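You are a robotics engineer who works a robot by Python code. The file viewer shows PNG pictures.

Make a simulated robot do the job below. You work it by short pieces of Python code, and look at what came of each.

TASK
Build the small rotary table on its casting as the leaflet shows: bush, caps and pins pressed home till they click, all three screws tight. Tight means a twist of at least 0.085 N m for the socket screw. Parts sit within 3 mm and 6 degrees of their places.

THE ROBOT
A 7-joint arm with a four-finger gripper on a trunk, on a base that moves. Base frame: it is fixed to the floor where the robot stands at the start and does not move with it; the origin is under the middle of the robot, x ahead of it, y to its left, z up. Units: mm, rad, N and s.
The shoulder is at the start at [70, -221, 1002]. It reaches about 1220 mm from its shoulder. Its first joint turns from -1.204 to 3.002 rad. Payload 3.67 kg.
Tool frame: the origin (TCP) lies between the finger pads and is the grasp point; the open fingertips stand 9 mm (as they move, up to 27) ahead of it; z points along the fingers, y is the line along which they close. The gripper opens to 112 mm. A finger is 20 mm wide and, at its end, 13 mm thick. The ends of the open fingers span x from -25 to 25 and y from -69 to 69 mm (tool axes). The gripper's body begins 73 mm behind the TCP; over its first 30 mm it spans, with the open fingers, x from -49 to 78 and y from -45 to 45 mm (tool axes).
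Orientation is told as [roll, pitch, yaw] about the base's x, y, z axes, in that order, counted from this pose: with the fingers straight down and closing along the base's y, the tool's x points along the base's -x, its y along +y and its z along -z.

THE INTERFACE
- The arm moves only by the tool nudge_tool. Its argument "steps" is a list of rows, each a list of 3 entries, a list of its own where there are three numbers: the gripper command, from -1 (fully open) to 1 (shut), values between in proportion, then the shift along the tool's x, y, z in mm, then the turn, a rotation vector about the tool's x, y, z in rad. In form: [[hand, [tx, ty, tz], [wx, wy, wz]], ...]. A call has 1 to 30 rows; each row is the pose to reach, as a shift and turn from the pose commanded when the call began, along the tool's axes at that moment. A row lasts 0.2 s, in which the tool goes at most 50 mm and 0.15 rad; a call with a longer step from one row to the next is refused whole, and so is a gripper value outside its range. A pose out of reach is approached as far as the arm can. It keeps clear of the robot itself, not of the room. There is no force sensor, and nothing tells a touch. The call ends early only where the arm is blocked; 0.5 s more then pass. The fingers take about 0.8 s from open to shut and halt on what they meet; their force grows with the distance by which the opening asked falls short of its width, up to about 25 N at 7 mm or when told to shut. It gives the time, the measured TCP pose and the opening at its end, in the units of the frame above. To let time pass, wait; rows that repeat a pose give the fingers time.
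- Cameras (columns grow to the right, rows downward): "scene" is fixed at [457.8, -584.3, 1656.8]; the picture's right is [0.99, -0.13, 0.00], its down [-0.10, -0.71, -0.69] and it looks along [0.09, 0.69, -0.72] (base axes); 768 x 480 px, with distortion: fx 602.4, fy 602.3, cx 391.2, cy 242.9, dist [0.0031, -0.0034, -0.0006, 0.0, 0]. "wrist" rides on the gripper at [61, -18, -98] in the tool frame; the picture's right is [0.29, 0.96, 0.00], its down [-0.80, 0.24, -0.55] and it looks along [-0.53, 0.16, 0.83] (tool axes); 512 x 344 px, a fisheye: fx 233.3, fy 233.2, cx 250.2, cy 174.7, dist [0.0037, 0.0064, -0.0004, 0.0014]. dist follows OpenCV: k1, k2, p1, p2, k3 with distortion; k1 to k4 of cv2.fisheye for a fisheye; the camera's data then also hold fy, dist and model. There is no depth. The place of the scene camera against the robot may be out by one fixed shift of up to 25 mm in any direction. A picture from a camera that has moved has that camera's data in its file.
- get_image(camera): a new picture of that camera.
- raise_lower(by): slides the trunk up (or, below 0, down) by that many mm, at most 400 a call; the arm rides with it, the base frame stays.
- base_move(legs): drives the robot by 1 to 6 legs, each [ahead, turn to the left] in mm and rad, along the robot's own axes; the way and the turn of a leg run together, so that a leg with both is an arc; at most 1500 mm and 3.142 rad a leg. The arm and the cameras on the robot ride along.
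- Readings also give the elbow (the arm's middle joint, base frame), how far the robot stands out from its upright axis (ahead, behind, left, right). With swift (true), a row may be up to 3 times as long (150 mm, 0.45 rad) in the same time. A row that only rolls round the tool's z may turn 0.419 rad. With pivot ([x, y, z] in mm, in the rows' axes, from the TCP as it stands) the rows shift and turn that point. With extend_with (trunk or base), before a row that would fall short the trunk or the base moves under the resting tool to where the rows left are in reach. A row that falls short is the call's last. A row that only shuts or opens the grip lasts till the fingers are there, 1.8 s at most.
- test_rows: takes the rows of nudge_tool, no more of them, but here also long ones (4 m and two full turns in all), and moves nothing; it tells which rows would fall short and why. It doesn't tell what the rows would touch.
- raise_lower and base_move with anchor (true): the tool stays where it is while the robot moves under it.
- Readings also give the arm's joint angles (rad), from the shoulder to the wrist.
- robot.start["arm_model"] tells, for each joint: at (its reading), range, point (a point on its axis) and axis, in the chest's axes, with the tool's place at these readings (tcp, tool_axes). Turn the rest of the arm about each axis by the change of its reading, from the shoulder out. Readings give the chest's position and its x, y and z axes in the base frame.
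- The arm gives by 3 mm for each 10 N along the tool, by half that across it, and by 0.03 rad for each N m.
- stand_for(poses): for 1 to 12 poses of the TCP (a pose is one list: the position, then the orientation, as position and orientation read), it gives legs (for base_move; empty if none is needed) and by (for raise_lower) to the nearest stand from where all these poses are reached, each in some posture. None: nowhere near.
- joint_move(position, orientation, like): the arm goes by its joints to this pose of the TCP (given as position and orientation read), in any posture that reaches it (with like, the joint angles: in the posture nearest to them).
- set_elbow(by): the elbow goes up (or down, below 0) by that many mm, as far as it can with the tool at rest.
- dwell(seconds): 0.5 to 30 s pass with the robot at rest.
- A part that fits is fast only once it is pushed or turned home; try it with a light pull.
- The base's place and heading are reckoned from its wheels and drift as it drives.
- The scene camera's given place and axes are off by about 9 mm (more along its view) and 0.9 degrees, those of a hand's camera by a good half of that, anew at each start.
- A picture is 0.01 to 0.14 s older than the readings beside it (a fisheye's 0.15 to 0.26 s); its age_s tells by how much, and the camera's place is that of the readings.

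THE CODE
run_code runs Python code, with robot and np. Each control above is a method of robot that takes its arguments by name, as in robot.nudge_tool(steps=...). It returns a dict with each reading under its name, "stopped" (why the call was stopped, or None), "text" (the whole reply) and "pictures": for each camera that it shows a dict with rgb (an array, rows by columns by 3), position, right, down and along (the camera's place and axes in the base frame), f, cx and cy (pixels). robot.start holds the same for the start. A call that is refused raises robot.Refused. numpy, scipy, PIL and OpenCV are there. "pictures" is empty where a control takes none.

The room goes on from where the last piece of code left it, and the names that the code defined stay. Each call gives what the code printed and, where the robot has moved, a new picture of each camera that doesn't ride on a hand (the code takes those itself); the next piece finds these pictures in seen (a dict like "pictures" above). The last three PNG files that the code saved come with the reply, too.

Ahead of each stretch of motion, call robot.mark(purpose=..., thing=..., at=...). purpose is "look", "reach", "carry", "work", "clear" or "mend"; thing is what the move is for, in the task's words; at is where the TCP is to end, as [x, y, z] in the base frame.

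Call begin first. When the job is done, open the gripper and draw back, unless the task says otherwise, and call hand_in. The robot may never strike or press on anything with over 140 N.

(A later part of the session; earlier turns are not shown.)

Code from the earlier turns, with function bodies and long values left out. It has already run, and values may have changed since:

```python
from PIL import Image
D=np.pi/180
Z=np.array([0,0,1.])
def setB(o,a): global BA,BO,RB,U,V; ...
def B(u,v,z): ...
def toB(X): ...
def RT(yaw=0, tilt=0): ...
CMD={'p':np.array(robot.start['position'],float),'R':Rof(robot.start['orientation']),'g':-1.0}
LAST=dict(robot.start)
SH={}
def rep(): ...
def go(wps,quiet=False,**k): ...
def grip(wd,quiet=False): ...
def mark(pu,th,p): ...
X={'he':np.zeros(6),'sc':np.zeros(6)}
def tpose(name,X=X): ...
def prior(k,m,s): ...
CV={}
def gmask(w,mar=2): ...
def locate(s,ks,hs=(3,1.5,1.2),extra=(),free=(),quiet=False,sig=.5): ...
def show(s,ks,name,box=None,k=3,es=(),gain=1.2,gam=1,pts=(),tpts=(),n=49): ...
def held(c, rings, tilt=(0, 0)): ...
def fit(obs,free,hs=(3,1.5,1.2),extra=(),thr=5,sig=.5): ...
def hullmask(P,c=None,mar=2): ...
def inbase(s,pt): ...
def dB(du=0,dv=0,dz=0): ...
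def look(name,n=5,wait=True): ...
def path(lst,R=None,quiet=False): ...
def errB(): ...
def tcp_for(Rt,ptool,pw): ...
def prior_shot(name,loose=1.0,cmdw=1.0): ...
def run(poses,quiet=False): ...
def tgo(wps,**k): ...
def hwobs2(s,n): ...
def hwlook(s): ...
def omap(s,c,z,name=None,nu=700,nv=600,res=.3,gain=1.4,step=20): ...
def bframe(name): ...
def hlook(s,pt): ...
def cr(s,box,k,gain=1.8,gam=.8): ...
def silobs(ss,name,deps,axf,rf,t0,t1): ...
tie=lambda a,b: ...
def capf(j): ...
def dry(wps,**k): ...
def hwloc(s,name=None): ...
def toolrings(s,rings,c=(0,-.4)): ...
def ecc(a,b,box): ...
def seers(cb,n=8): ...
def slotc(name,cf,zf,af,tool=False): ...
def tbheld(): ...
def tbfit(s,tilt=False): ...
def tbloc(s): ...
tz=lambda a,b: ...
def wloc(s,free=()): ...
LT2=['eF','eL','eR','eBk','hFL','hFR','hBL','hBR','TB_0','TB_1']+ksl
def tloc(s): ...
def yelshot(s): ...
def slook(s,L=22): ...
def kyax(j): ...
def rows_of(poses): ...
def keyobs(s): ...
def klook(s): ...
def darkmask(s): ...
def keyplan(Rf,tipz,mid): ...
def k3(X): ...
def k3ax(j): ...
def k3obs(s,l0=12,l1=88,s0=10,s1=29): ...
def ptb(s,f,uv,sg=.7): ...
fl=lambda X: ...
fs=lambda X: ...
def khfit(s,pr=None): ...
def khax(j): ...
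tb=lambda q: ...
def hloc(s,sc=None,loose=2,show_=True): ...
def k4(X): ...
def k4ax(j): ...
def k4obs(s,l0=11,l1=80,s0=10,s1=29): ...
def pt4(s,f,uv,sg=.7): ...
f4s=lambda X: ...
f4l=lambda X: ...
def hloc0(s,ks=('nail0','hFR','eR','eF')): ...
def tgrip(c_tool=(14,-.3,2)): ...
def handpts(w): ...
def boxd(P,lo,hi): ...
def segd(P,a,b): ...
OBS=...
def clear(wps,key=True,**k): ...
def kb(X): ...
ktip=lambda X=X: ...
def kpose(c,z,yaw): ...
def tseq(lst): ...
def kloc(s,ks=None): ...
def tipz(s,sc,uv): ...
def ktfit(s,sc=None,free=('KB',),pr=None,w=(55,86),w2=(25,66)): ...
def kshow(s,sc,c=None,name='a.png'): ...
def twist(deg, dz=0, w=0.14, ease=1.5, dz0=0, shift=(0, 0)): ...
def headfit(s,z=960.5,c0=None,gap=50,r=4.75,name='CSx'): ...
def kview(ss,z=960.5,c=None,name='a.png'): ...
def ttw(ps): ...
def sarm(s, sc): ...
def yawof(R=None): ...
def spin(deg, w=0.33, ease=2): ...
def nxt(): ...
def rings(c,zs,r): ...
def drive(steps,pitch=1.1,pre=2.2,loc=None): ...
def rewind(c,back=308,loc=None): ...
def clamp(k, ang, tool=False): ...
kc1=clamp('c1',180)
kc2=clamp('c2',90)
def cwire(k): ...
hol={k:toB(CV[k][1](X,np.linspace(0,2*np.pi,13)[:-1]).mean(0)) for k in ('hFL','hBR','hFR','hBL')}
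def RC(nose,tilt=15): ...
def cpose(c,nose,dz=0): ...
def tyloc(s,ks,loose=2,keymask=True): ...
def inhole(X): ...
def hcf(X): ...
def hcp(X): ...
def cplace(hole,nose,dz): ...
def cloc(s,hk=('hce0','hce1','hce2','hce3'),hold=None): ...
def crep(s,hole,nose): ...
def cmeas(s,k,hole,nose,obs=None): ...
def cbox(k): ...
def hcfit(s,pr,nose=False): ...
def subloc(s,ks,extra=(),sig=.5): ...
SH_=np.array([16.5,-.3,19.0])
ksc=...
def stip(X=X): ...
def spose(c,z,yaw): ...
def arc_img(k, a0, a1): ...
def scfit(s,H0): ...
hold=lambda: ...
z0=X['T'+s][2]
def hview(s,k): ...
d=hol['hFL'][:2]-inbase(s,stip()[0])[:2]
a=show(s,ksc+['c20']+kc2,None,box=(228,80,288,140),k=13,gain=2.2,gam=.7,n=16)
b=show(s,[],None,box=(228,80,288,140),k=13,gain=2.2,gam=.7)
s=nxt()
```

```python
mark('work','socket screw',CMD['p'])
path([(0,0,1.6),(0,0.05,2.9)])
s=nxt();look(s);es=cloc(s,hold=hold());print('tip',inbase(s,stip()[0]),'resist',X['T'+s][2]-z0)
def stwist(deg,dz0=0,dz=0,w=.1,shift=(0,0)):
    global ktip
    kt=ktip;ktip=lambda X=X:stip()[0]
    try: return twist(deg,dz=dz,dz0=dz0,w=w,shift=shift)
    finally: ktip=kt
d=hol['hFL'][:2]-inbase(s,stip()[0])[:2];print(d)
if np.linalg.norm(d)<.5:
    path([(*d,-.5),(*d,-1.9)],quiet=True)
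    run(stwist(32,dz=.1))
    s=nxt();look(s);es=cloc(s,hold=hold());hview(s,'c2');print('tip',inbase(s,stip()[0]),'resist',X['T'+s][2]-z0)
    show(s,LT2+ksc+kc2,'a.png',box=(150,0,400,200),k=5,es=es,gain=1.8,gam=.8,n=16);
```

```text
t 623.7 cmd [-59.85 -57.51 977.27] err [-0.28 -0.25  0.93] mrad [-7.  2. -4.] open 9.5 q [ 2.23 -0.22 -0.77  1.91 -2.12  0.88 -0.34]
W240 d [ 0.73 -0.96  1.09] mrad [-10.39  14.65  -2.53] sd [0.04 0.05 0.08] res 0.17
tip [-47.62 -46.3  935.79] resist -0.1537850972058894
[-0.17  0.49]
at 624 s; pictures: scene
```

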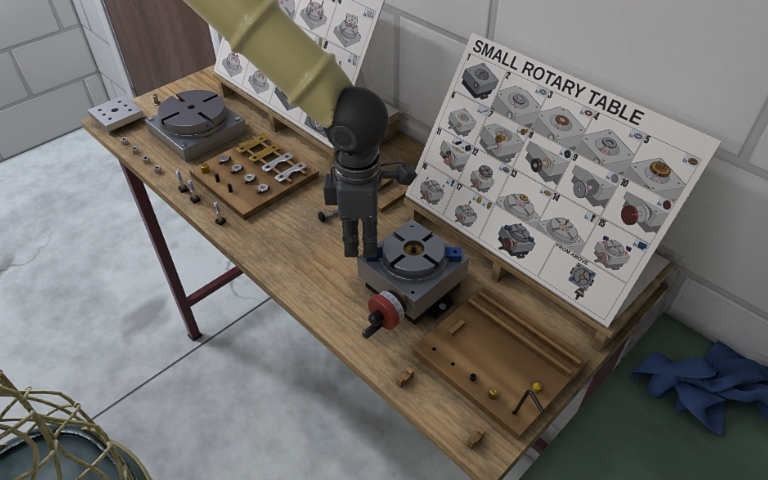

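```python
path([(0,0,1.2),(0,0,2.4)])
s=nxt();look(s);es=cloc(s,hold=hold());hview(s,'c2');print('tip',inbase(s,stip()[0]),'resist',X['T'+s][2]-z0)
```

```text
t 624.8 cmd [-59.85 -57.51 979.67] err [-0.22 -0.18 -1.37] mrad [-10.   7.  -2.] open 9.5 q [ 2.23 -0.22 -0.77  1.9  -2.13  0.88 -0.34]
W241 d [ 0.06 -0.15  2.  ] mrad [-7.19 15.24 -0.26] sd [0.05 0.06 0.09] res 0.17
fit res 0.204 {'c2': ([-47.75, -45.93, 948.63], [0.13, 0.14, 0.05]), 'c2a': ([45.92], [0.86])}
tip [-48.34 -45.32 939.13] resist 0.7525324254224217
at 625 s; pictures: scene
```

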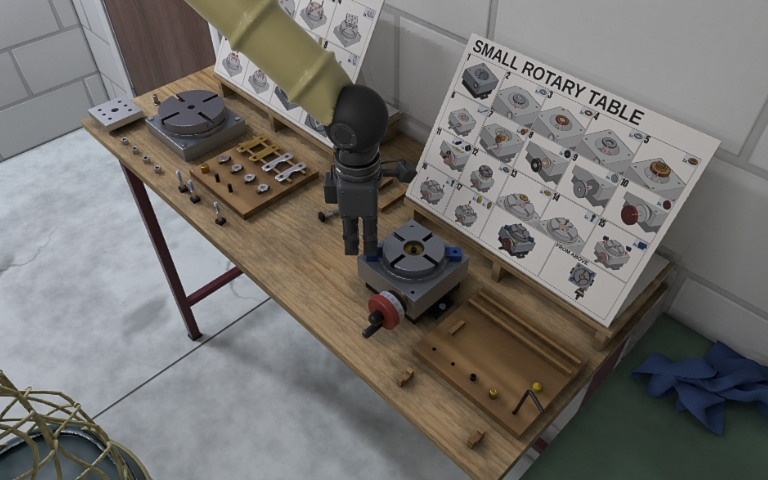

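```python
rep();print([(toB(SH[k]['tcp']),SH[k]['open']) for k in ('W238','W239','W240','W241')])
s=nxt();look(s,wait=False);es=cloc(s,hold=hold());print('tip',inbase(s,stip()[0]))
Image.fromarray(np.hstack([show(k,['H1','H2'],None,box=(236,86,282,140),k=11,gain=3.2,gam=.7,n=16) for k in ('W237','W240','W241',s)])).save('a.png')
```

```text
t 625.3 cmd [-59.85 -57.51 979.67] err [-1.48  1.95  1.13] mrad [-6.  5.  1.] open 9.5 q [ 2.23 -0.22 -0.77  1.9  -2.13  0.88 -0.34]
[(array([-60.05, -57.83, 978.2 ]), 9.5), (array([-60.19, -57.84, 978.2 ]), 9.5), (array([-60.13, -57.76, 978.2 ]), 9.5), (array([-61.33, -55.56, 980.8 ]), 9.5)]
W242 d [ 0.06 -0.15  2.  ] mrad [-7.02 15.15 -0.31] sd [0.05 0.06 0.09] res 0.18
tip [-48.34 -45.32 939.13]
at 625 s; pictures: none, as the robot has not moved
```

```python
ims=[show(k,['H1','H2'],None,box=(236,86,282,140),k=8,gain=3.2,gam=.7,n=16) for k in ('W237','W240','W241','W242')]
Image.fromarray(np.hstack(ims)).save('d.png');print(np.hstack(ims).shape)
```

```text
(432, 1472, 3)
at 625 s; pictures: d.png
```

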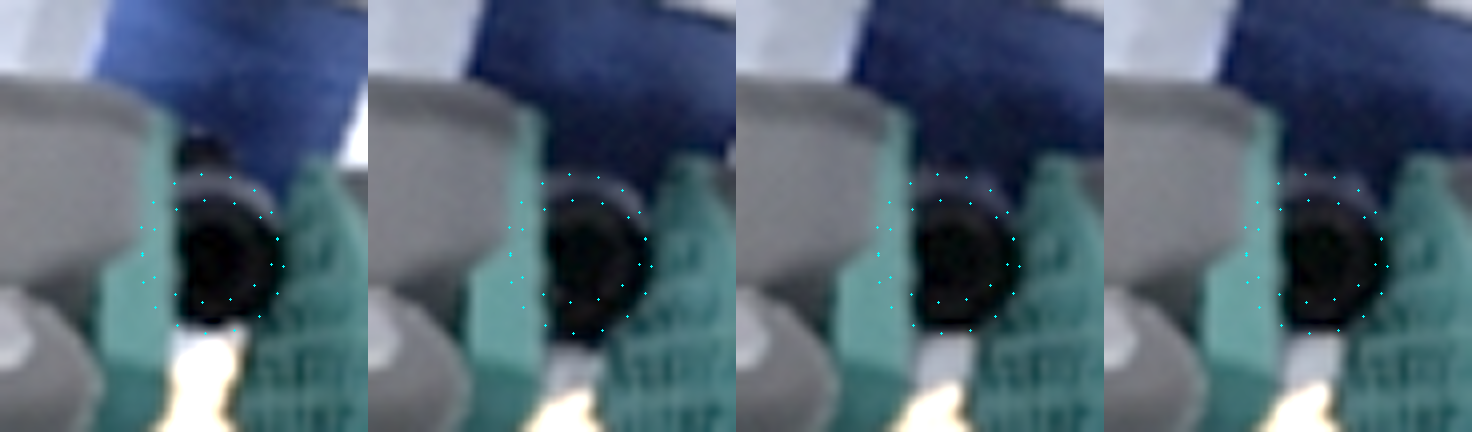

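```python
mark('work','socket screw',dB(.4,-.6,-4))
path([(.3,-.5,-.8),(.4,-.65,-2.2),(.4,-.65,-4.2)])
s=nxt();look(s);es=cloc(s,hold=hold());tp=inbase(s,stip()[0]);print('tip',tp,'resist',X['T'+s][2]-z0)
if np.linalg.norm(tp-[-47.62,-46.3,935.79])<.35:
    run(stwist(32,dz=.1))
    s=nxt();look(s);es=cloc(s,hold=hold());hview(s,'c2');print('tip',inbase(s,stip()[0]),'resist',X['T'+s][2]-z0)
show(s,LT2+ksc+kc2,'a.png',box=(150,0,400,200),k=5,es=es,gain=1.8,gam=.8,n=16);
```

```text
t 626.4 cmd [-59.45 -58.16 975.47] err [-0.86  1.3   1.63] mrad [-4.  3. -0.] open 9.5 q [ 2.23 -0.22 -0.77  1.91 -2.12  0.87 -0.35]
W243 d [0.6  0.03 2.76] mrad [-5.65 14.17 -0.79] sd [0.04 0.05 0.08] res 0.18
tip [-47.35 -45.73 935.72] resist 1.5114338690994273
at 627 s; pictures: scene, a.png
```

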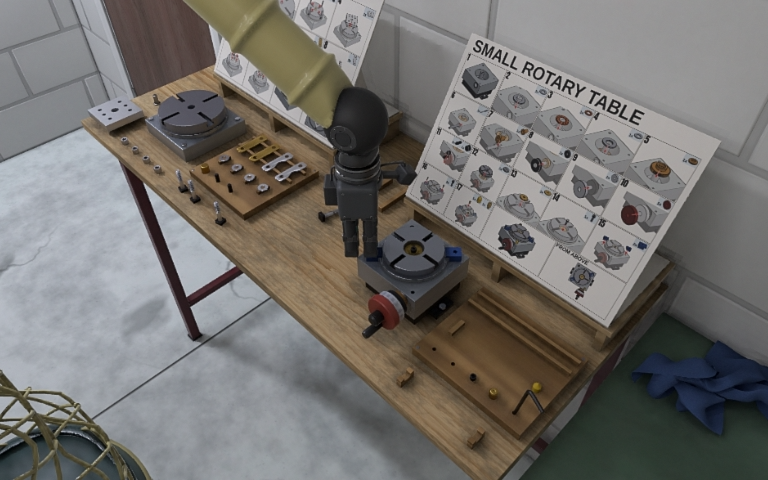

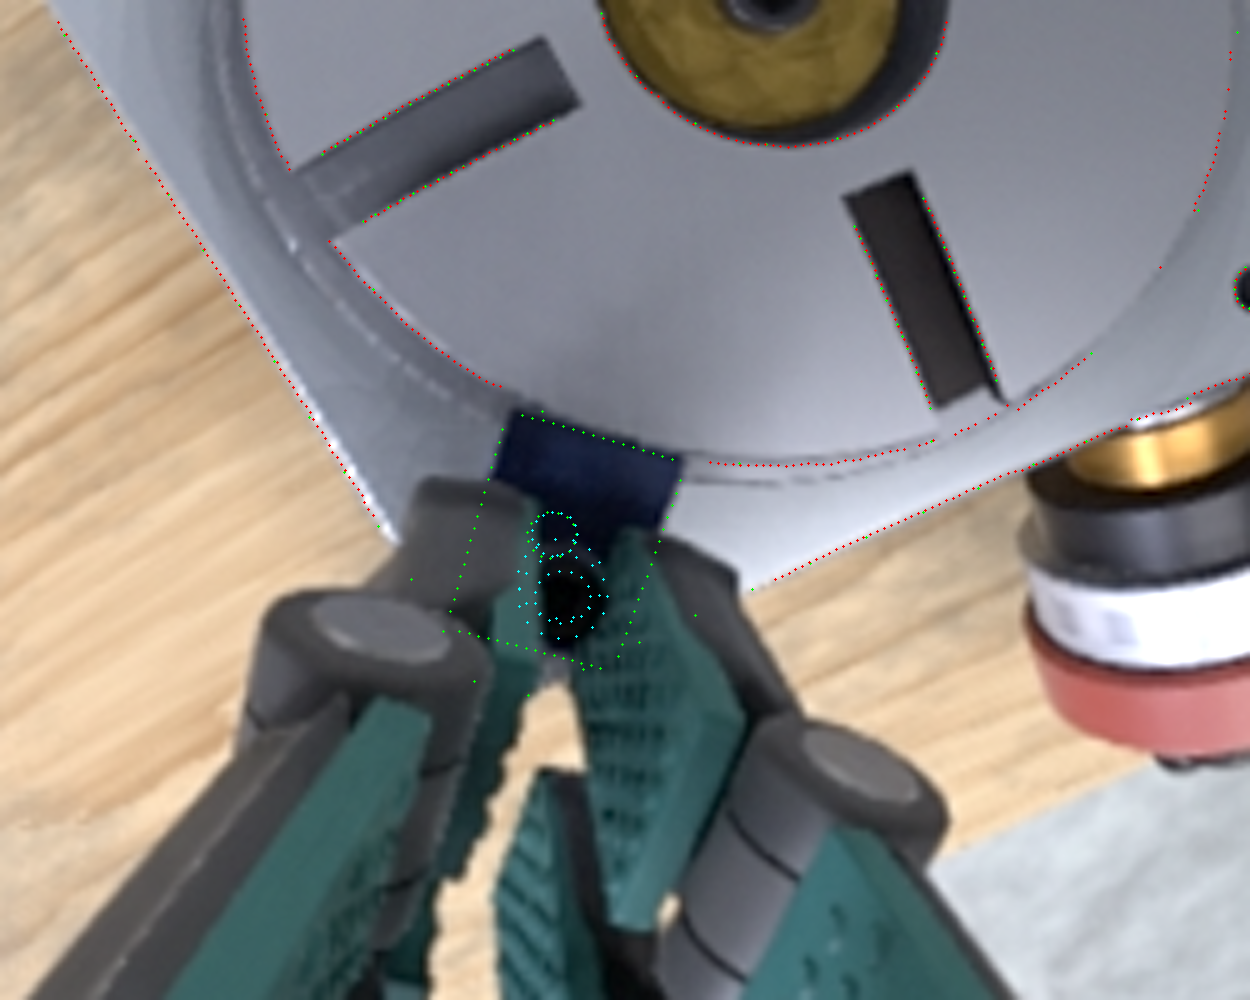

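```python
run(stwist(32,dz=.1))
s=nxt();look(s);es=cloc(s,hold=hold());hview(s,'c2');print('tip',inbase(s,stip()[0]),'resist',X['T'+s][2]-z0,errB())
show(s,LT2+ksc+kc2,'a.png',box=(150,0,400,200),k=5,es=es,gain=1.8,gam=.8,n=16);
```

```text
t 628.8 cmd [-64.32 -49.83 975.37] err [-0.48  1.04  2.03] mrad [-2. -2.  6.] open 9.5 q [ 2.21 -0.24 -0.78  1.89 -2.11  0.88  0.21]
W244 d [ 0.52 -0.35  2.34] mrad [-1.    3.44  3.4 ] sd [0.05 0.05 0.09] res 0.12
fit res 0.096 {'c2': ([-48.12, -45.59, 948.63], [0.11, 0.12, 0.05]), 'c2a': ([44.81], [0.77])}
tip [-47.   -45.85 935.38] resist 1.0953714395404859 [-0.62  1.02  2.03]
at 629 s; pictures: scene, a.png
```

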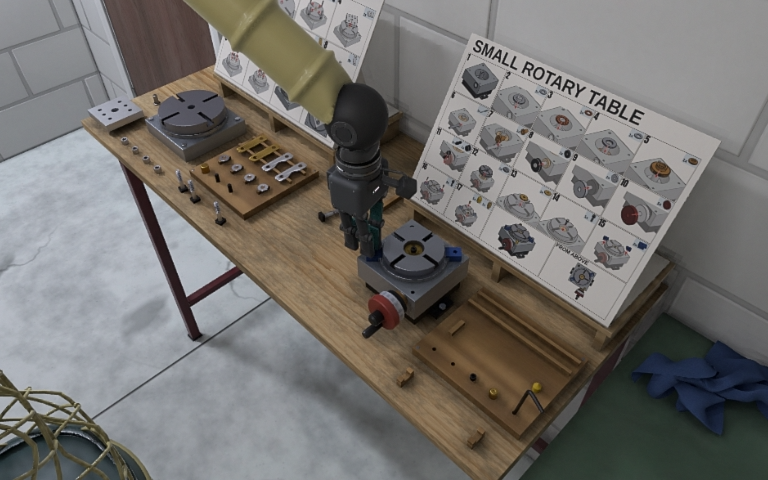

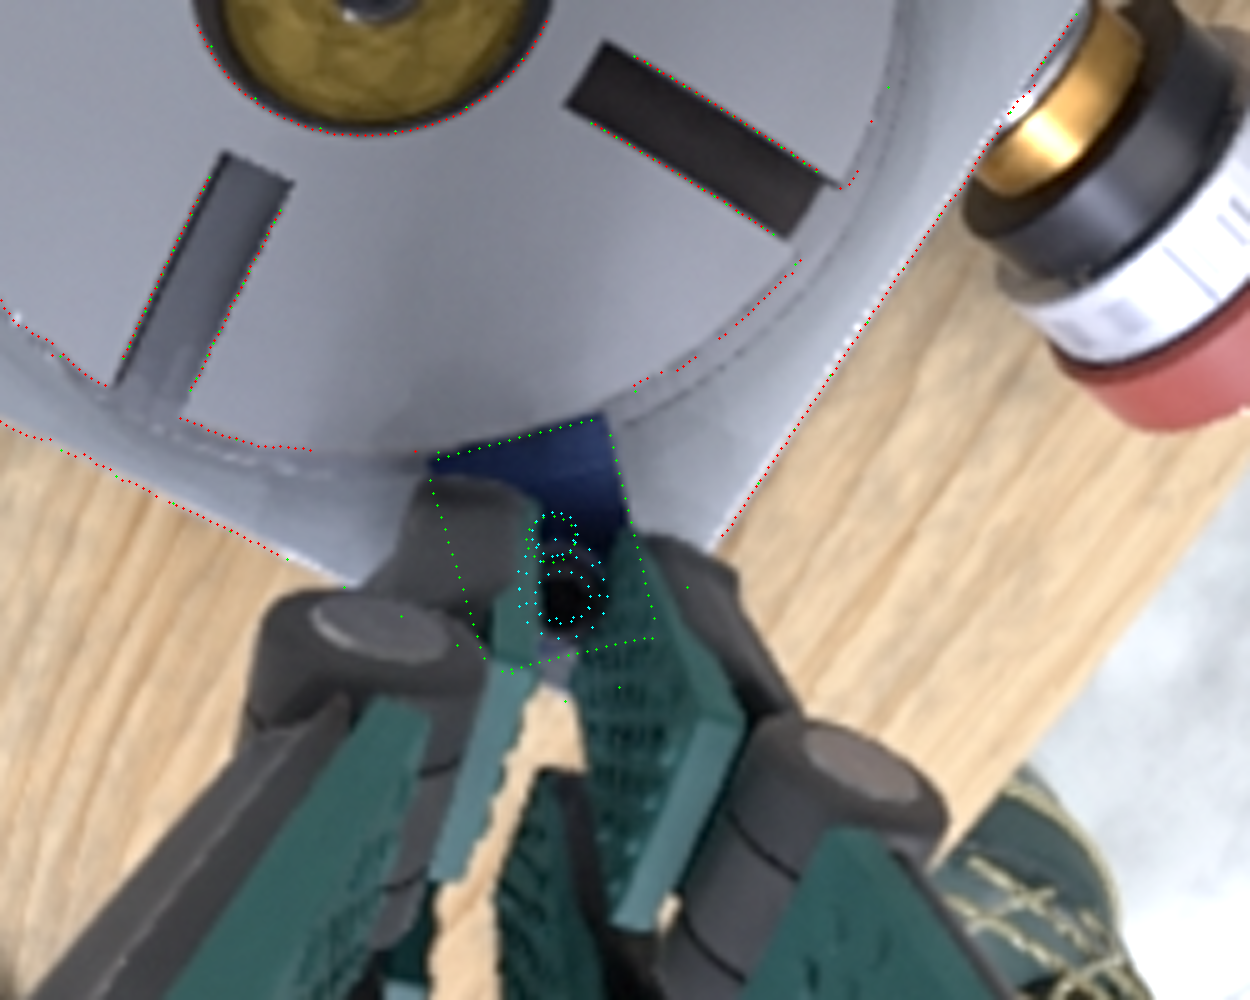

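```python
mark('clear','socket screw',dB(0,0,30))
run([(dB(0,0,1.2),CMD['R'],CMD['g'])],quiet=True);grip(14)
s=nxt();look(s);es=cloc(s,hold=hold())
e=headfit(s,z=958.5,c0=hol['hFL'][:2],gap=5,r=4.65)
show(s,['CSx']+kc2,'a.png',box=(228,80,298,150),k=12,es=[e],gain=2.8,gam=.7,n=16);
Rs=RT(205);ps=tcp_for(Rs,SH_,B(*X['SC3'],885.3))+RB@np.array([.3,-.9,.2])
w=[(dB(0,0,30),CMD['R'],None,12),(B(70,-70,1012),RT(150),17),(ps+Z*80,Rs),(ps+Z*16,Rs,None,14)]
k=dict(v=32,w=.14,ease=2);print(dry(w,**k),clear(w,**k))
for y in (305,315,322):
    print(y,tseq([q[:2] for q in w]+[(ps,Rs),(ps+Z*100,RT(230)),spose(hol['hBR'],975,y),spose(hol['hBR'],935,y),spose(hol['hBR'],935,y-30)]))
```

```text
t 630.9 cmd [-64.32 -49.83 976.57] err [-0.34  1.06  0.93] mrad [-3. -3.  4.] open 13.8 q [ 2.21 -0.24 -0.78  1.89 -2.11  0.88  0.21]
W245 d [ 0.64 -0.35  1.19] mrad [-2.41  5.19  3.32] sd [0.05 0.05 0.09] res 0.14
W245 head [-47.55 -46.01] [4.95] [0.09 0.08] tip [-52.03 -46.23 882.32]
(21, 'every row is in reach') {'bench': (33.9, 20), 'cast': (17.7, 0), 'table': (2.4, 0), 'handle': (70.4, 10), 'tray': (18.9, 20), 'cl1': (75.0, 6), 'cl2': (4.0, 0), 'hw': (33.5, 6), 'leaf': (126.3, 20), 'key': (45.0, 20)}
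305 every row is in reach
315 every row is in reach
322 would fall short: row 7, 8 (row 7: joint 5, 7 at its end (1 is at the shoulder); short by 9.0 mm and 0.087 rad; another posture of the arm reaches the last pose; with extend_with the robot looks for a place from which the rows are in reach)
at 631 s; pictures: scene, a.png
```

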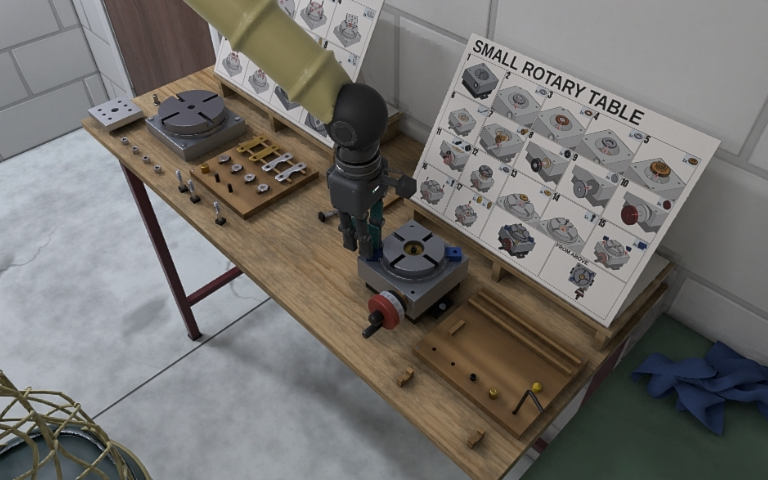

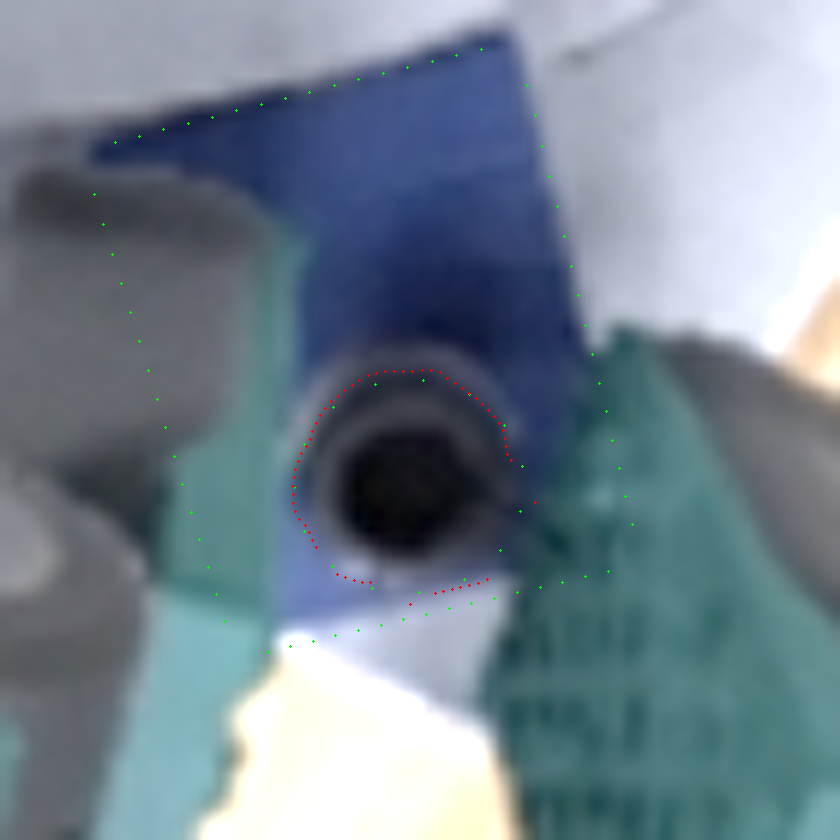

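```python
SF=X['CSx'].copy();OBS['cl2']=((-61,-59,935),(-35,-33,949));OBS['sc2']=((-53,-51,935),(-43,-41,959))
mark('reach','socket screw',ps)
tgo(w,**k)
s=nxt();look(s);TYK=['TH_0','SC3_0','OL_0','PT_0']
SH[s]['prior']=prior_shot(s,loose=2);es=locate(s,TYK);t,R=tpose(s);h=(B(*X['SC3'],885.3+16)-t)@R;print('head in tool',h)
show(s,TYK,'a.png',box=(110,0,470,260),k=4,es=es,gain=1.6,gam=.8,n=14);
```

```text
t 636.0 cmd [201.21 -88.63 920.5 ] err [-0.21  1.59 -0.3 ] mrad [-6.  1.  0.] open 16.9 q [ 2.2   0.31 -0.79  1.61 -2.45  0.77 -1.62]
W246 tcp [202.11 -88.   919.87] d [ 0.91  0.63 -0.63] mrad [-4.09 -1.68  1.21] sd [0.13 0.13 0.23 2.64 2.36 1.16] res 0.12225694799225993
head in tool [17.34 -1.26 18.49]
at 636 s; pictures: scene, a.png
```

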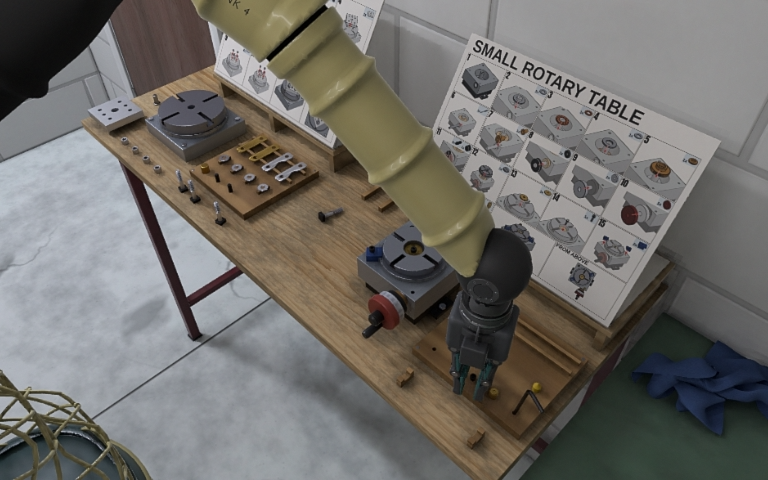

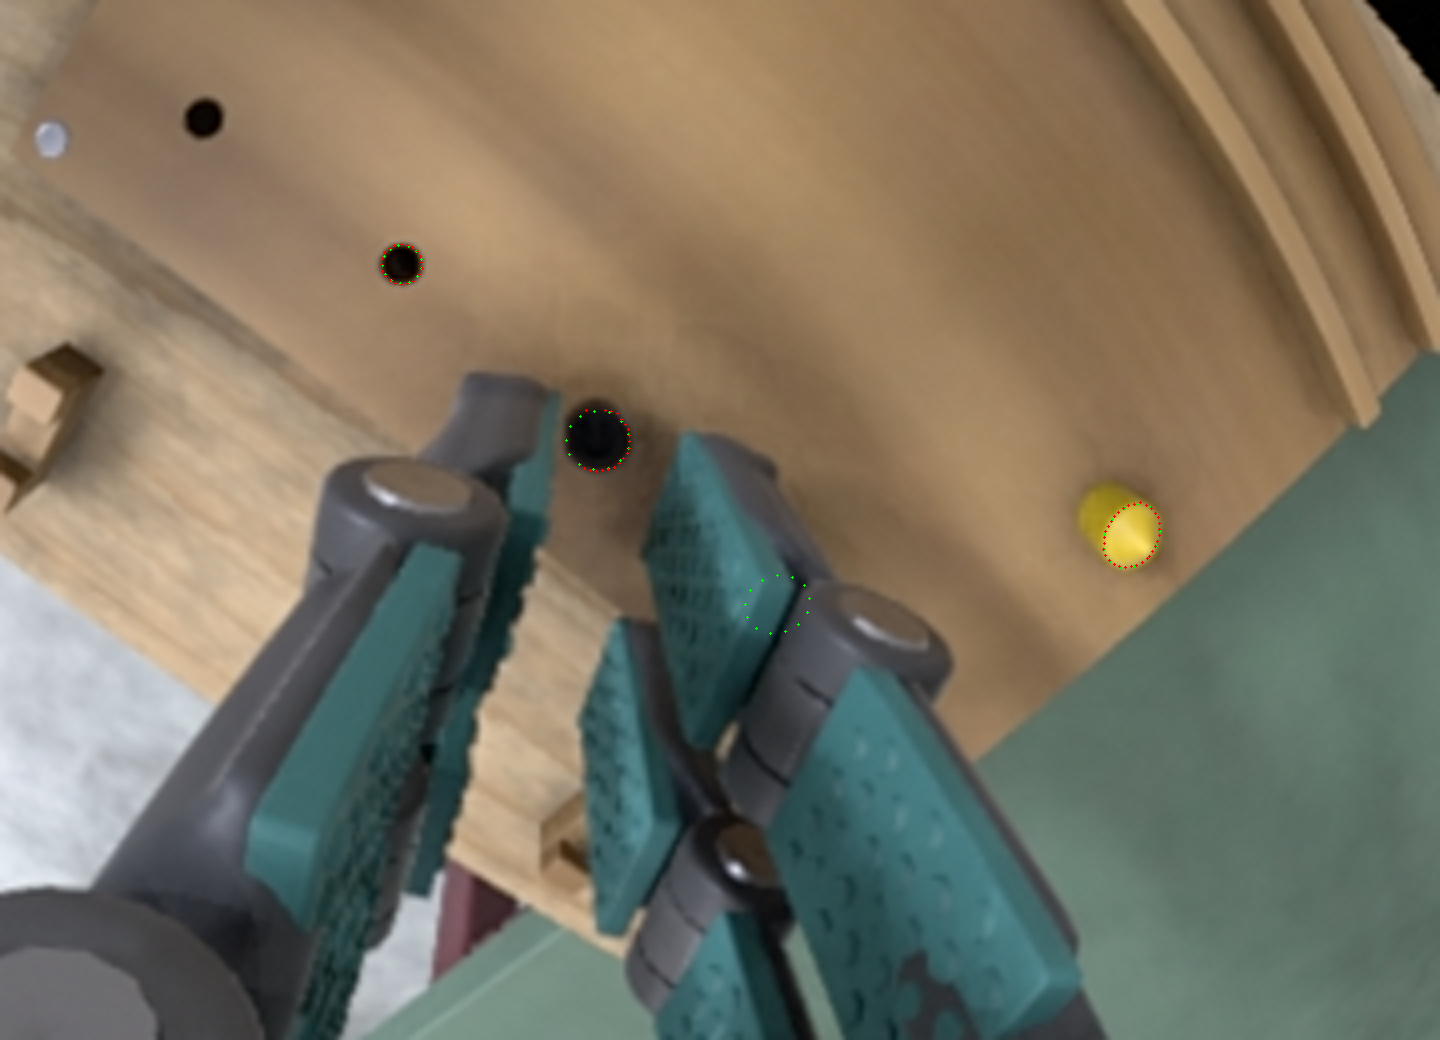

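```python
dd=R@(np.array([h[0]-17,h[1]+.3,0]))@RB*.8
go([(dB(dd[0],dd[1],-4),None,None,4),(dB(dd[0],dd[1],-15.6),None,None,4)])
s=nxt();look(s);SH[s]['prior']=prior_shot(s,loose=2);es=locate(s,TYK);t,R=tpose(s);h=(B(*X['SC3'],885.3)-t)@R;print('head in tool',h)
if abs(h[1]+.3)<1.2 and abs(h[2]-19)<1:
    grip(0);assert 9<LAST['opening']<10.3
    ksc=held([h[0]+.2,-.25,h[2]],[(2.9,0),(4.6,0),(4.6,5.8),(2.8,23.2)]);H0=X['H'].copy()
    mark('carry','socket screw',spose(hol['hBR'],936,313)[0])
    w=[(dB(0,0,24),None,None,6),(dB(-10,5,70),RT(218),None,18),spose((110,-15),985,270),spose((34,21),970,313)]
    k=dict(v=22,w=.12,ease=2.5,blend=20);print(clear(w,**k));tgo(w,**k)
    s=nxt();look(s);es2=scfit(s,H0);es=cloc(s,hold=hold());print(inbase(s,stip()[0]),X['c1'])
    a=show(s,ksc,None,box=(238,94,278,139),k=18,es=es2,gain=2.2,gam=.7,n=16);b=show(s,LT2+kc1+['c10'],None,box=(170,30,350,192),k=5,es=es,gain=1.6,gam=.8,n=16);Image.fromarray(np.hstack([a,b])).save('a.png')
```

```text
t 638.0 cmd [200.4  -88.72 904.9 ] err [0.63 0.9  0.4 ] mrad [-6.  1. -2.] open 16.9 q [ 2.18  0.32 -0.78  1.61 -2.44  0.75 -1.62]
W247 tcp [201.19 -88.42 904.51] d [ 0.79  0.3  -0.39] mrad [-5.23 -0.22  0.95] sd [0.11 0.1  0.22 2.66 2.44 1.11] res 0.2082722642691604
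head in tool [17.33 -0.21 19.13]
t 639.0 cmd [200.4  -88.72 904.9 ] err [-0.27  1.85  1.3 ] mrad [-6.  1.  0.] open 10.0 q [ 2.18  0.32 -0.78  1.61 -2.44  0.75 -1.62]
{'bench': (21.1, 0), 'cast': (52.1, 22), 'table': (28.6, 22), 'handle': (111.9, 9), 'tray': (6.1, 0), 'cl1': (38.4, 22), 'cl2': (88.8, 22), 'sc2': (95.7, 22), 'hw': (80.9, 18), 'leaf': (71.7, 22), 'key': (38.9, 0)}
t 644.1 cmd [  46.65   33.14 1012.33] err [-1.19  1.21  0.07] mrad [3. 7. 0.] open 10.0 q [ 2.33  0.18 -0.55  1.55 -2.76  0.84 -3.02]
fit res 0.064 {'H': ([17.12, -0.24, 19.09], [0.19, 0.13, 0.29]), 'Hn': ([-0.24, 0.4], [1.26, 1.24])}
tip in tool [17.07 -0.15 42.29]
W248 d [0.33 0.41 0.32] mrad [8.4  8.69 0.16] sd [0.1  0.08 0.11] res 0.22
[ 34.24  22.15 970.37] [ 46.63  48.66 948.64]
at 645 s; pictures: scene, a.png
```

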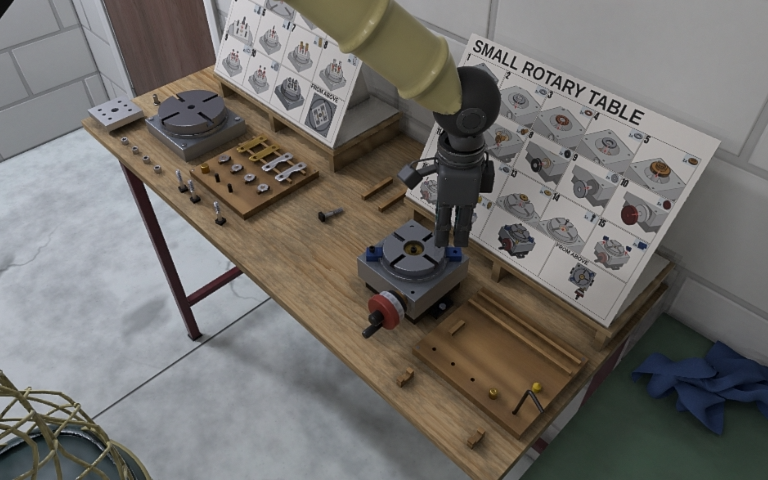

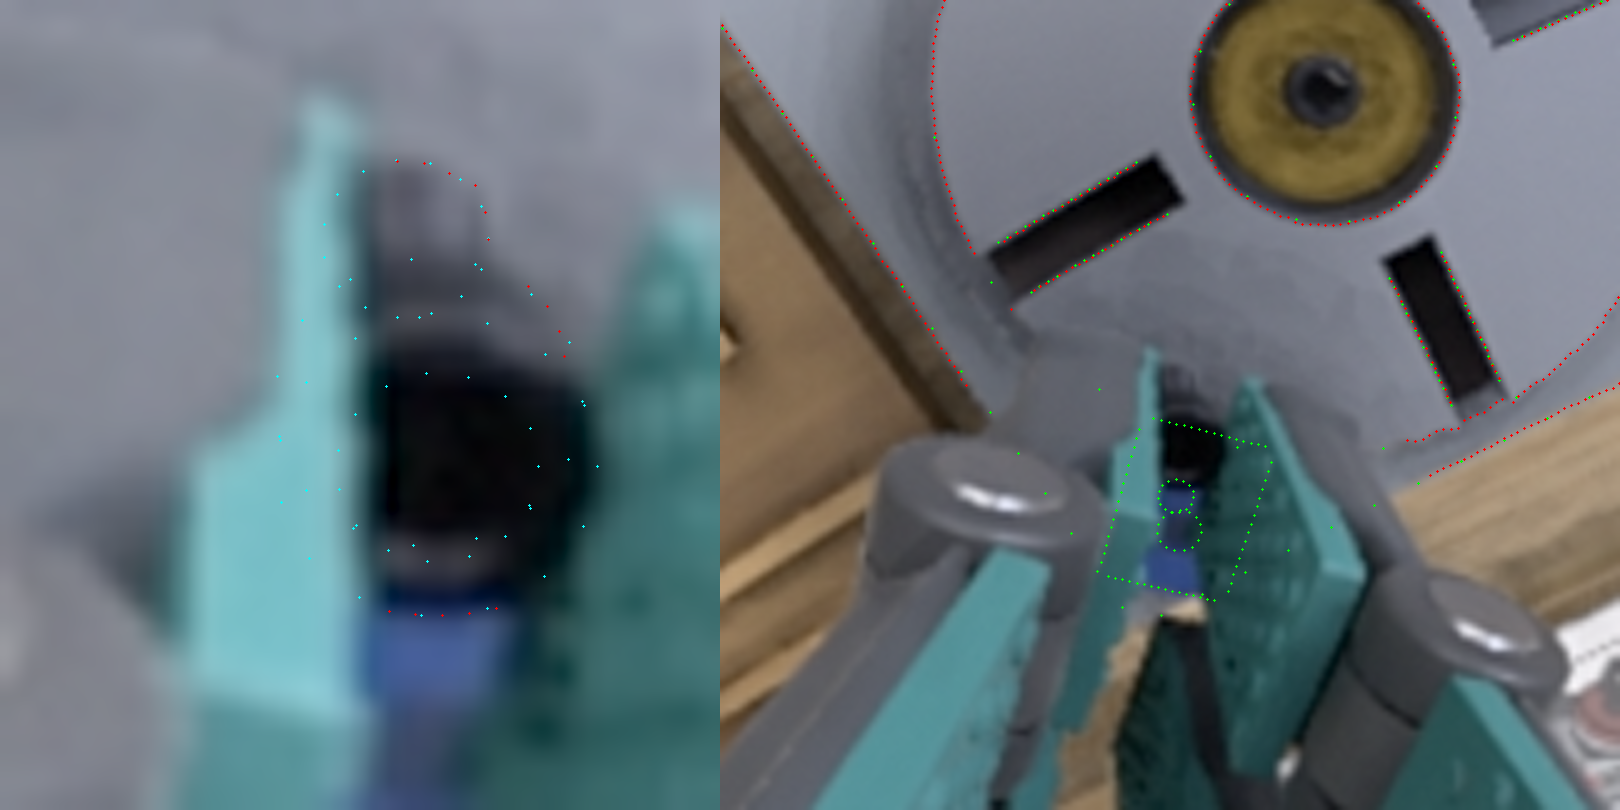

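```python
tgt=X['c1'][:2]+[-.2,-.6]
w=[spose(tgt,968,313),spose(tgt,951.6,313)+(None,5)]
print(clear(w,v=9,ease=2,blend=12));tgo(w,v=9,ease=2,blend=12)
s=nxt();look(s);es=cloc(s,hold=hold());print('tip',inbase(s,stip()[0]),'hole',X['c1']);c10=X['c1'].copy();a10=X['c1a'].copy();es=hview(s,'c1')
a=show(s,ksc+['c10']+kc1,None,box=(228,76,288,140),k=13,es=es,gain=2.2,gam=.7,n=16);b=show(s,[],None,box=(228,76,288,140),k=13,gain=2.2,gam=.7);Image.fromarray(np.hstack([a,b])).save('a.png')
```

```text
{'bench': (108.8, 8), 'cast': (33.6, 8), 'table': (14.1, 8), 'handle': (140.2, 0), 'tray': (94.0, 8), 'cl1': (19.9, 8), 'cl2': (90.3, 0), 'sc2': (97.3, 0), 'hw': (86.4, 0), 'leaf': (39.4, 8), 'key': (233.6, 8)}
t 646.8 cmd [ 58.77  60.   993.85] err [ 0.3   2.17 -0.75] mrad [-0. -1.  0.] open 10.0 q [ 2.27  0.2  -0.54  1.46 -2.76  0.87 -3.  ]
W249 d [0.59 0.21 0.73] mrad [ 1.8   1.74 -3.56] sd [0.07 0.07 0.11] res 0.23
tip [ 46.9   48.39 952.33] hole [ 46.63  48.66 948.64]
fit res 0.152 {'c1': ([46.31, 48.56, 948.64], [0.15, 0.15, 0.05]), 'c1a': ([224.25], [0.98])}
at 647 s; pictures: scene, a.png
```

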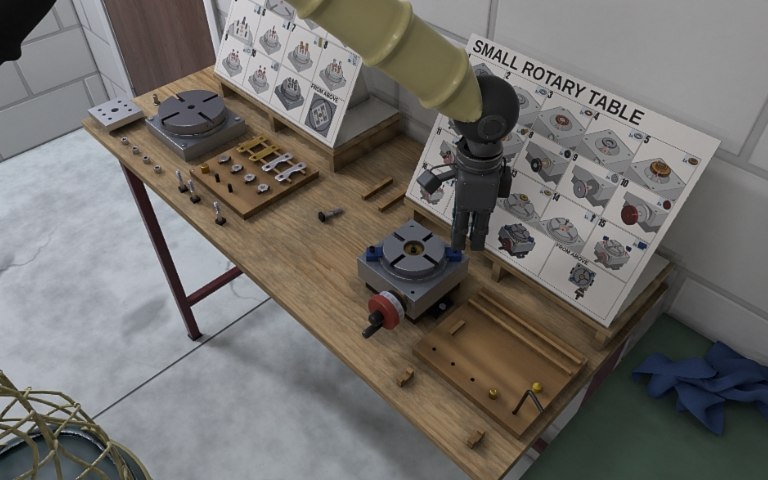

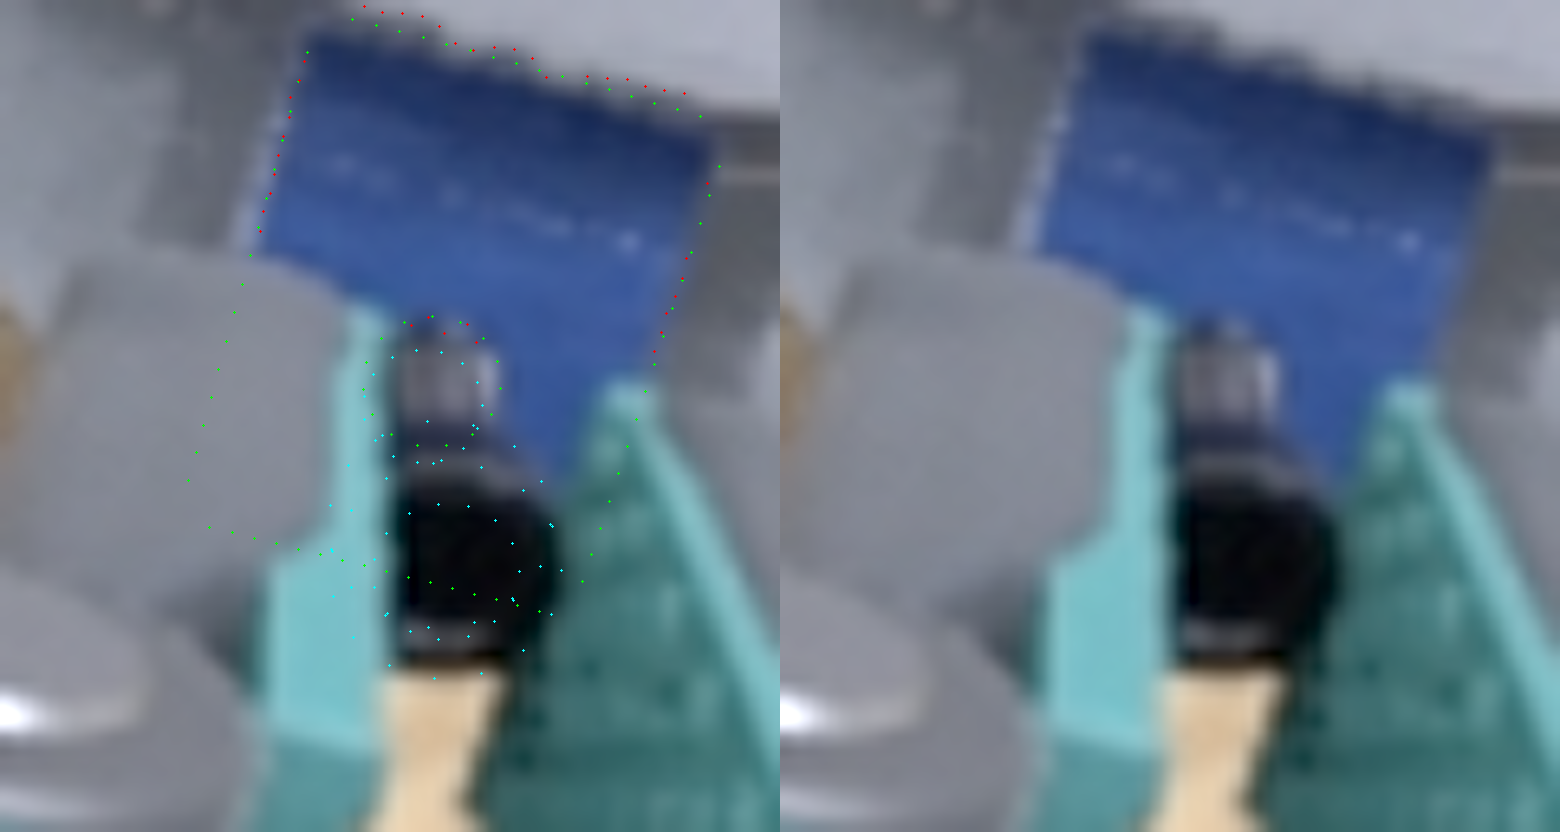

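```python
d=np.array([-.35,.25]);z0=X['T'+s][2]
path([(*d,-1.2),(*d,-2.5),(*d,-3.8),(*d,-5.2),(*d,-6.6)])
s=nxt();look(s);es=cloc(s,hold=hold());hview(s,'c1');tp=inbase(s,stip()[0]);print('tip',tp,'resist',X['T'+s][2]-z0)
if X['T'+s][2]-z0<1:
    d=hol['hBR'][:2]-tp[:2];print(d);d*=.8
    tgo([(dB(*d,-2),None,None,2),(dB(*d,-(tp[2]-935.3)-1.6),None,None,2.5)])
    s=nxt();look(s);es=cloc(s,hold=hold());hview(s,'c1');tp=inbase(s,stip()[0]);print('tip',tp,'resist',X['T'+s][2]-z0)
show(s,LT2+ksc+kc1,'a.png',box=(150,0,400,200),k=5,es=es,gain=1.8,gam=.8,n=16);
```

```text
t 648.7 cmd [ 58.42  60.25 987.25] err [ 0.7   1.   -0.45] mrad [-2.  0.  0.] open 10.0 q [ 2.26  0.21 -0.54  1.46 -2.76  0.86 -3.  ]
W250 d [ 0.63 -0.29 -0.1 ] mrad [ 2.82  2.55 -3.17] sd [0.06 0.06 0.11] res 0.24
fit res 0.161 {'c1': ([46.65, 48.5, 948.64], [0.16, 0.16, 0.05]), 'c1a': ([222.72], [0.98])}
tip [ 46.57  48.18 944.89] resist -0.8354894368290964
[-0.17  0.46]
t 650.7 cmd [ 58.29  60.62 976.05] err [0.02 1.39 1.65] mrad [-2.  0.  2.] open 10.0 q [ 2.24  0.21 -0.54  1.46 -2.75  0.85 -3.01]
W251 d [ 0.85 -0.81  2.37] mrad [ 0.21  3.2  -2.78] sd [0.04 0.05 0.1 ] res 0.25
fit res 0.106 {'c1': ([46.78, 48.41, 948.64], [0.16, 0.16, 0.05]), 'c1a': ([222.67], [0.91])}
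tip [ 46.62  47.91 936.21] resist 1.6397116879318763
at 651 s; pictures: scene, a.png
```

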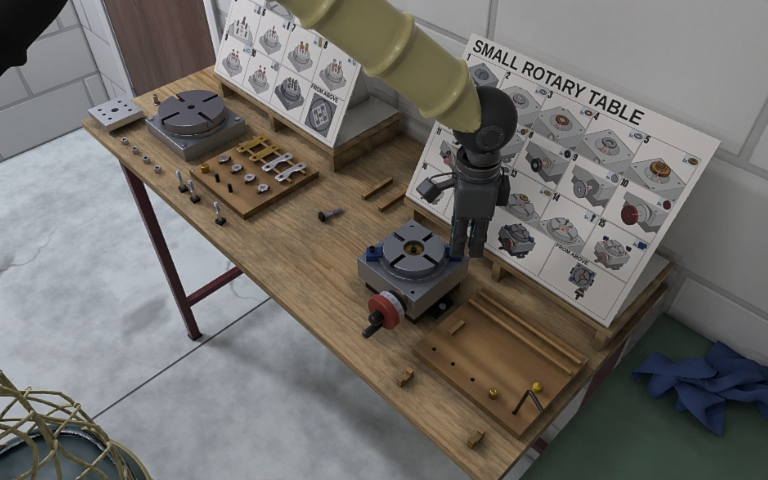

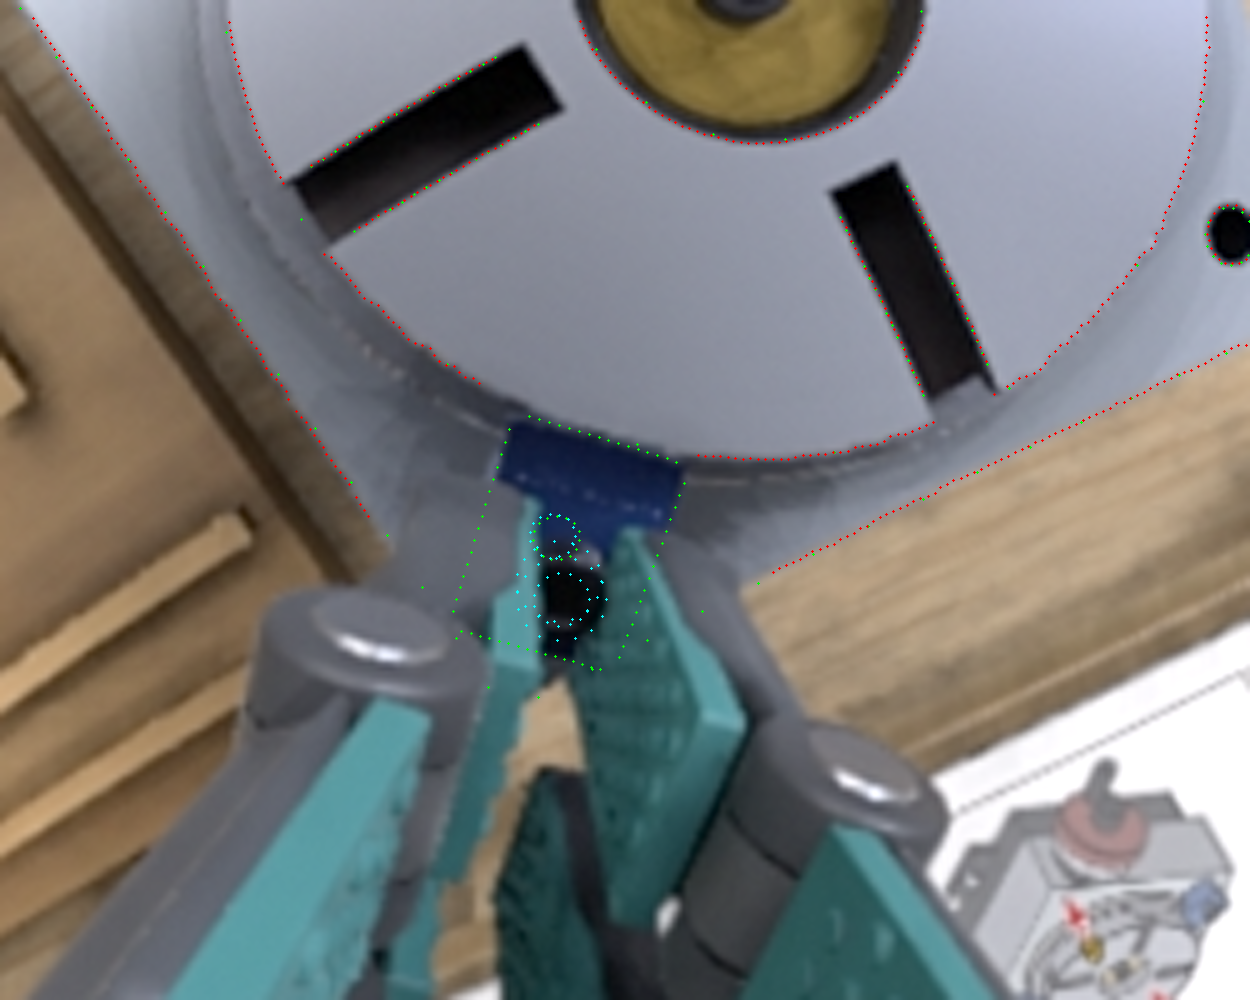

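```python
path([(0,0,1.5),(-.1,.3,2.7),(-.15,.4,2.2),(-.15,.4,1),(-.15,.4,-.2)])
s=nxt();look(s);es=cloc(s,hold=hold());hview(s,'c1');tp=inbase(s,stip()[0]);print('tip',tp,'resist',X['T'+s][2]-z0)
```

```text
t 652.3 cmd [ 58.14  61.02 975.85] err [0.17 0.99 1.75] mrad [-0.  2.  2.] open 9.9 q [ 2.24  0.21 -0.54  1.46 -2.75  0.85 -3.01]
W252 d [ 1.03 -1.18  2.54] mrad [-0.17  3.93 -2.34] sd [0.04 0.05 0.1 ] res 0.26
fit res 0.117 {'c1': ([46.85, 48.38, 948.64], [0.16, 0.17, 0.05]), 'c1a': ([222.52], [0.94])}
tip [ 46.63  47.92 936.2 ] resist 1.8088240454193512
at 653 s; pictures: scene
```

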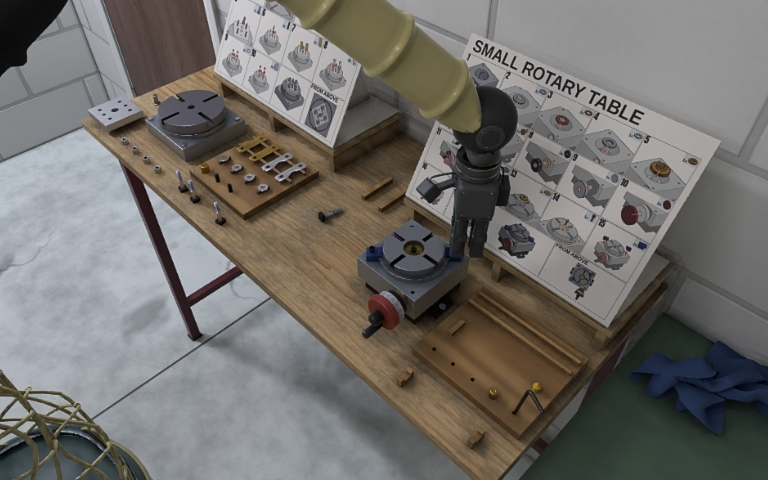

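```python
mark('work','socket screw',CMD['p'])
ttw(stwist(30,dz=.1,shift=(.15,-.4)))
s=nxt();look(s);es=cloc(s,hold=hold());hview(s,'c1');print('tip',inbase(s,stip()[0]),'resist',X['T'+s][2]-z0,errB())
mark('clear','socket screw',dB(0,0,30))
run([(dB(0,0,1.7),CMD['R'],CMD['g'])],quiet=True);grip(14)
s=nxt();look(s);es=cloc(s,hold=hold())
e=headfit(s,z=958.8,c0=hol['hBR'][:2],gap=5,r=4.65);SB=X['CSx'].copy();es=hview(s,'c1')
show(s,['CSx']+kc1,'a.png',box=(228,80,298,150),k=12,es=[e]+es,gain=2.8,gam=.7,n=16);
```

```text
t 654.6 cmd [ 62.61  52.85 975.75] err [-0.88  0.53  1.95] mrad [-1.  4.  2.] open 9.9 q [ 2.21  0.15 -0.62  1.47 -2.6   0.88 -2.6 ]
W253 d [ 0.96 -0.89  2.3 ] mrad [ 6.93 10.25  0.98] sd [0.04 0.05 0.09] res 0.22
fit res 0.221 {'c1': ([46.86, 48.91, 948.64], [0.18, 0.18, 0.05]), 'c1a': ([224.43], [0.95])}
tip [ 46.48  48.06 935.95] resist 1.5714423603743335 [-0.88  0.53  1.95]
t 656.7 cmd [ 62.61  52.85 977.45] err [-0.46  0.58 -0.25] mrad [-3.  6. -1.] open 14.3 q [ 2.21  0.15 -0.62  1.47 -2.6   0.88 -2.6 ]
W254 d [-0.16  0.24  0.51] mrad [ 5.97 10.16  1.24] sd [0.04 0.05 0.09] res 0.22
W254 head [46.4 48.2] [4.47] [0.09 0.09] tip [ 49.2   50.05 882.7 ]
fit res 0.18 {'c1': ([47.2, 48.67, 948.64], [0.17, 0.18, 0.05]), 'c1a': ([222.53], [0.91])}
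at 657 s; pictures: scene, a.png
```

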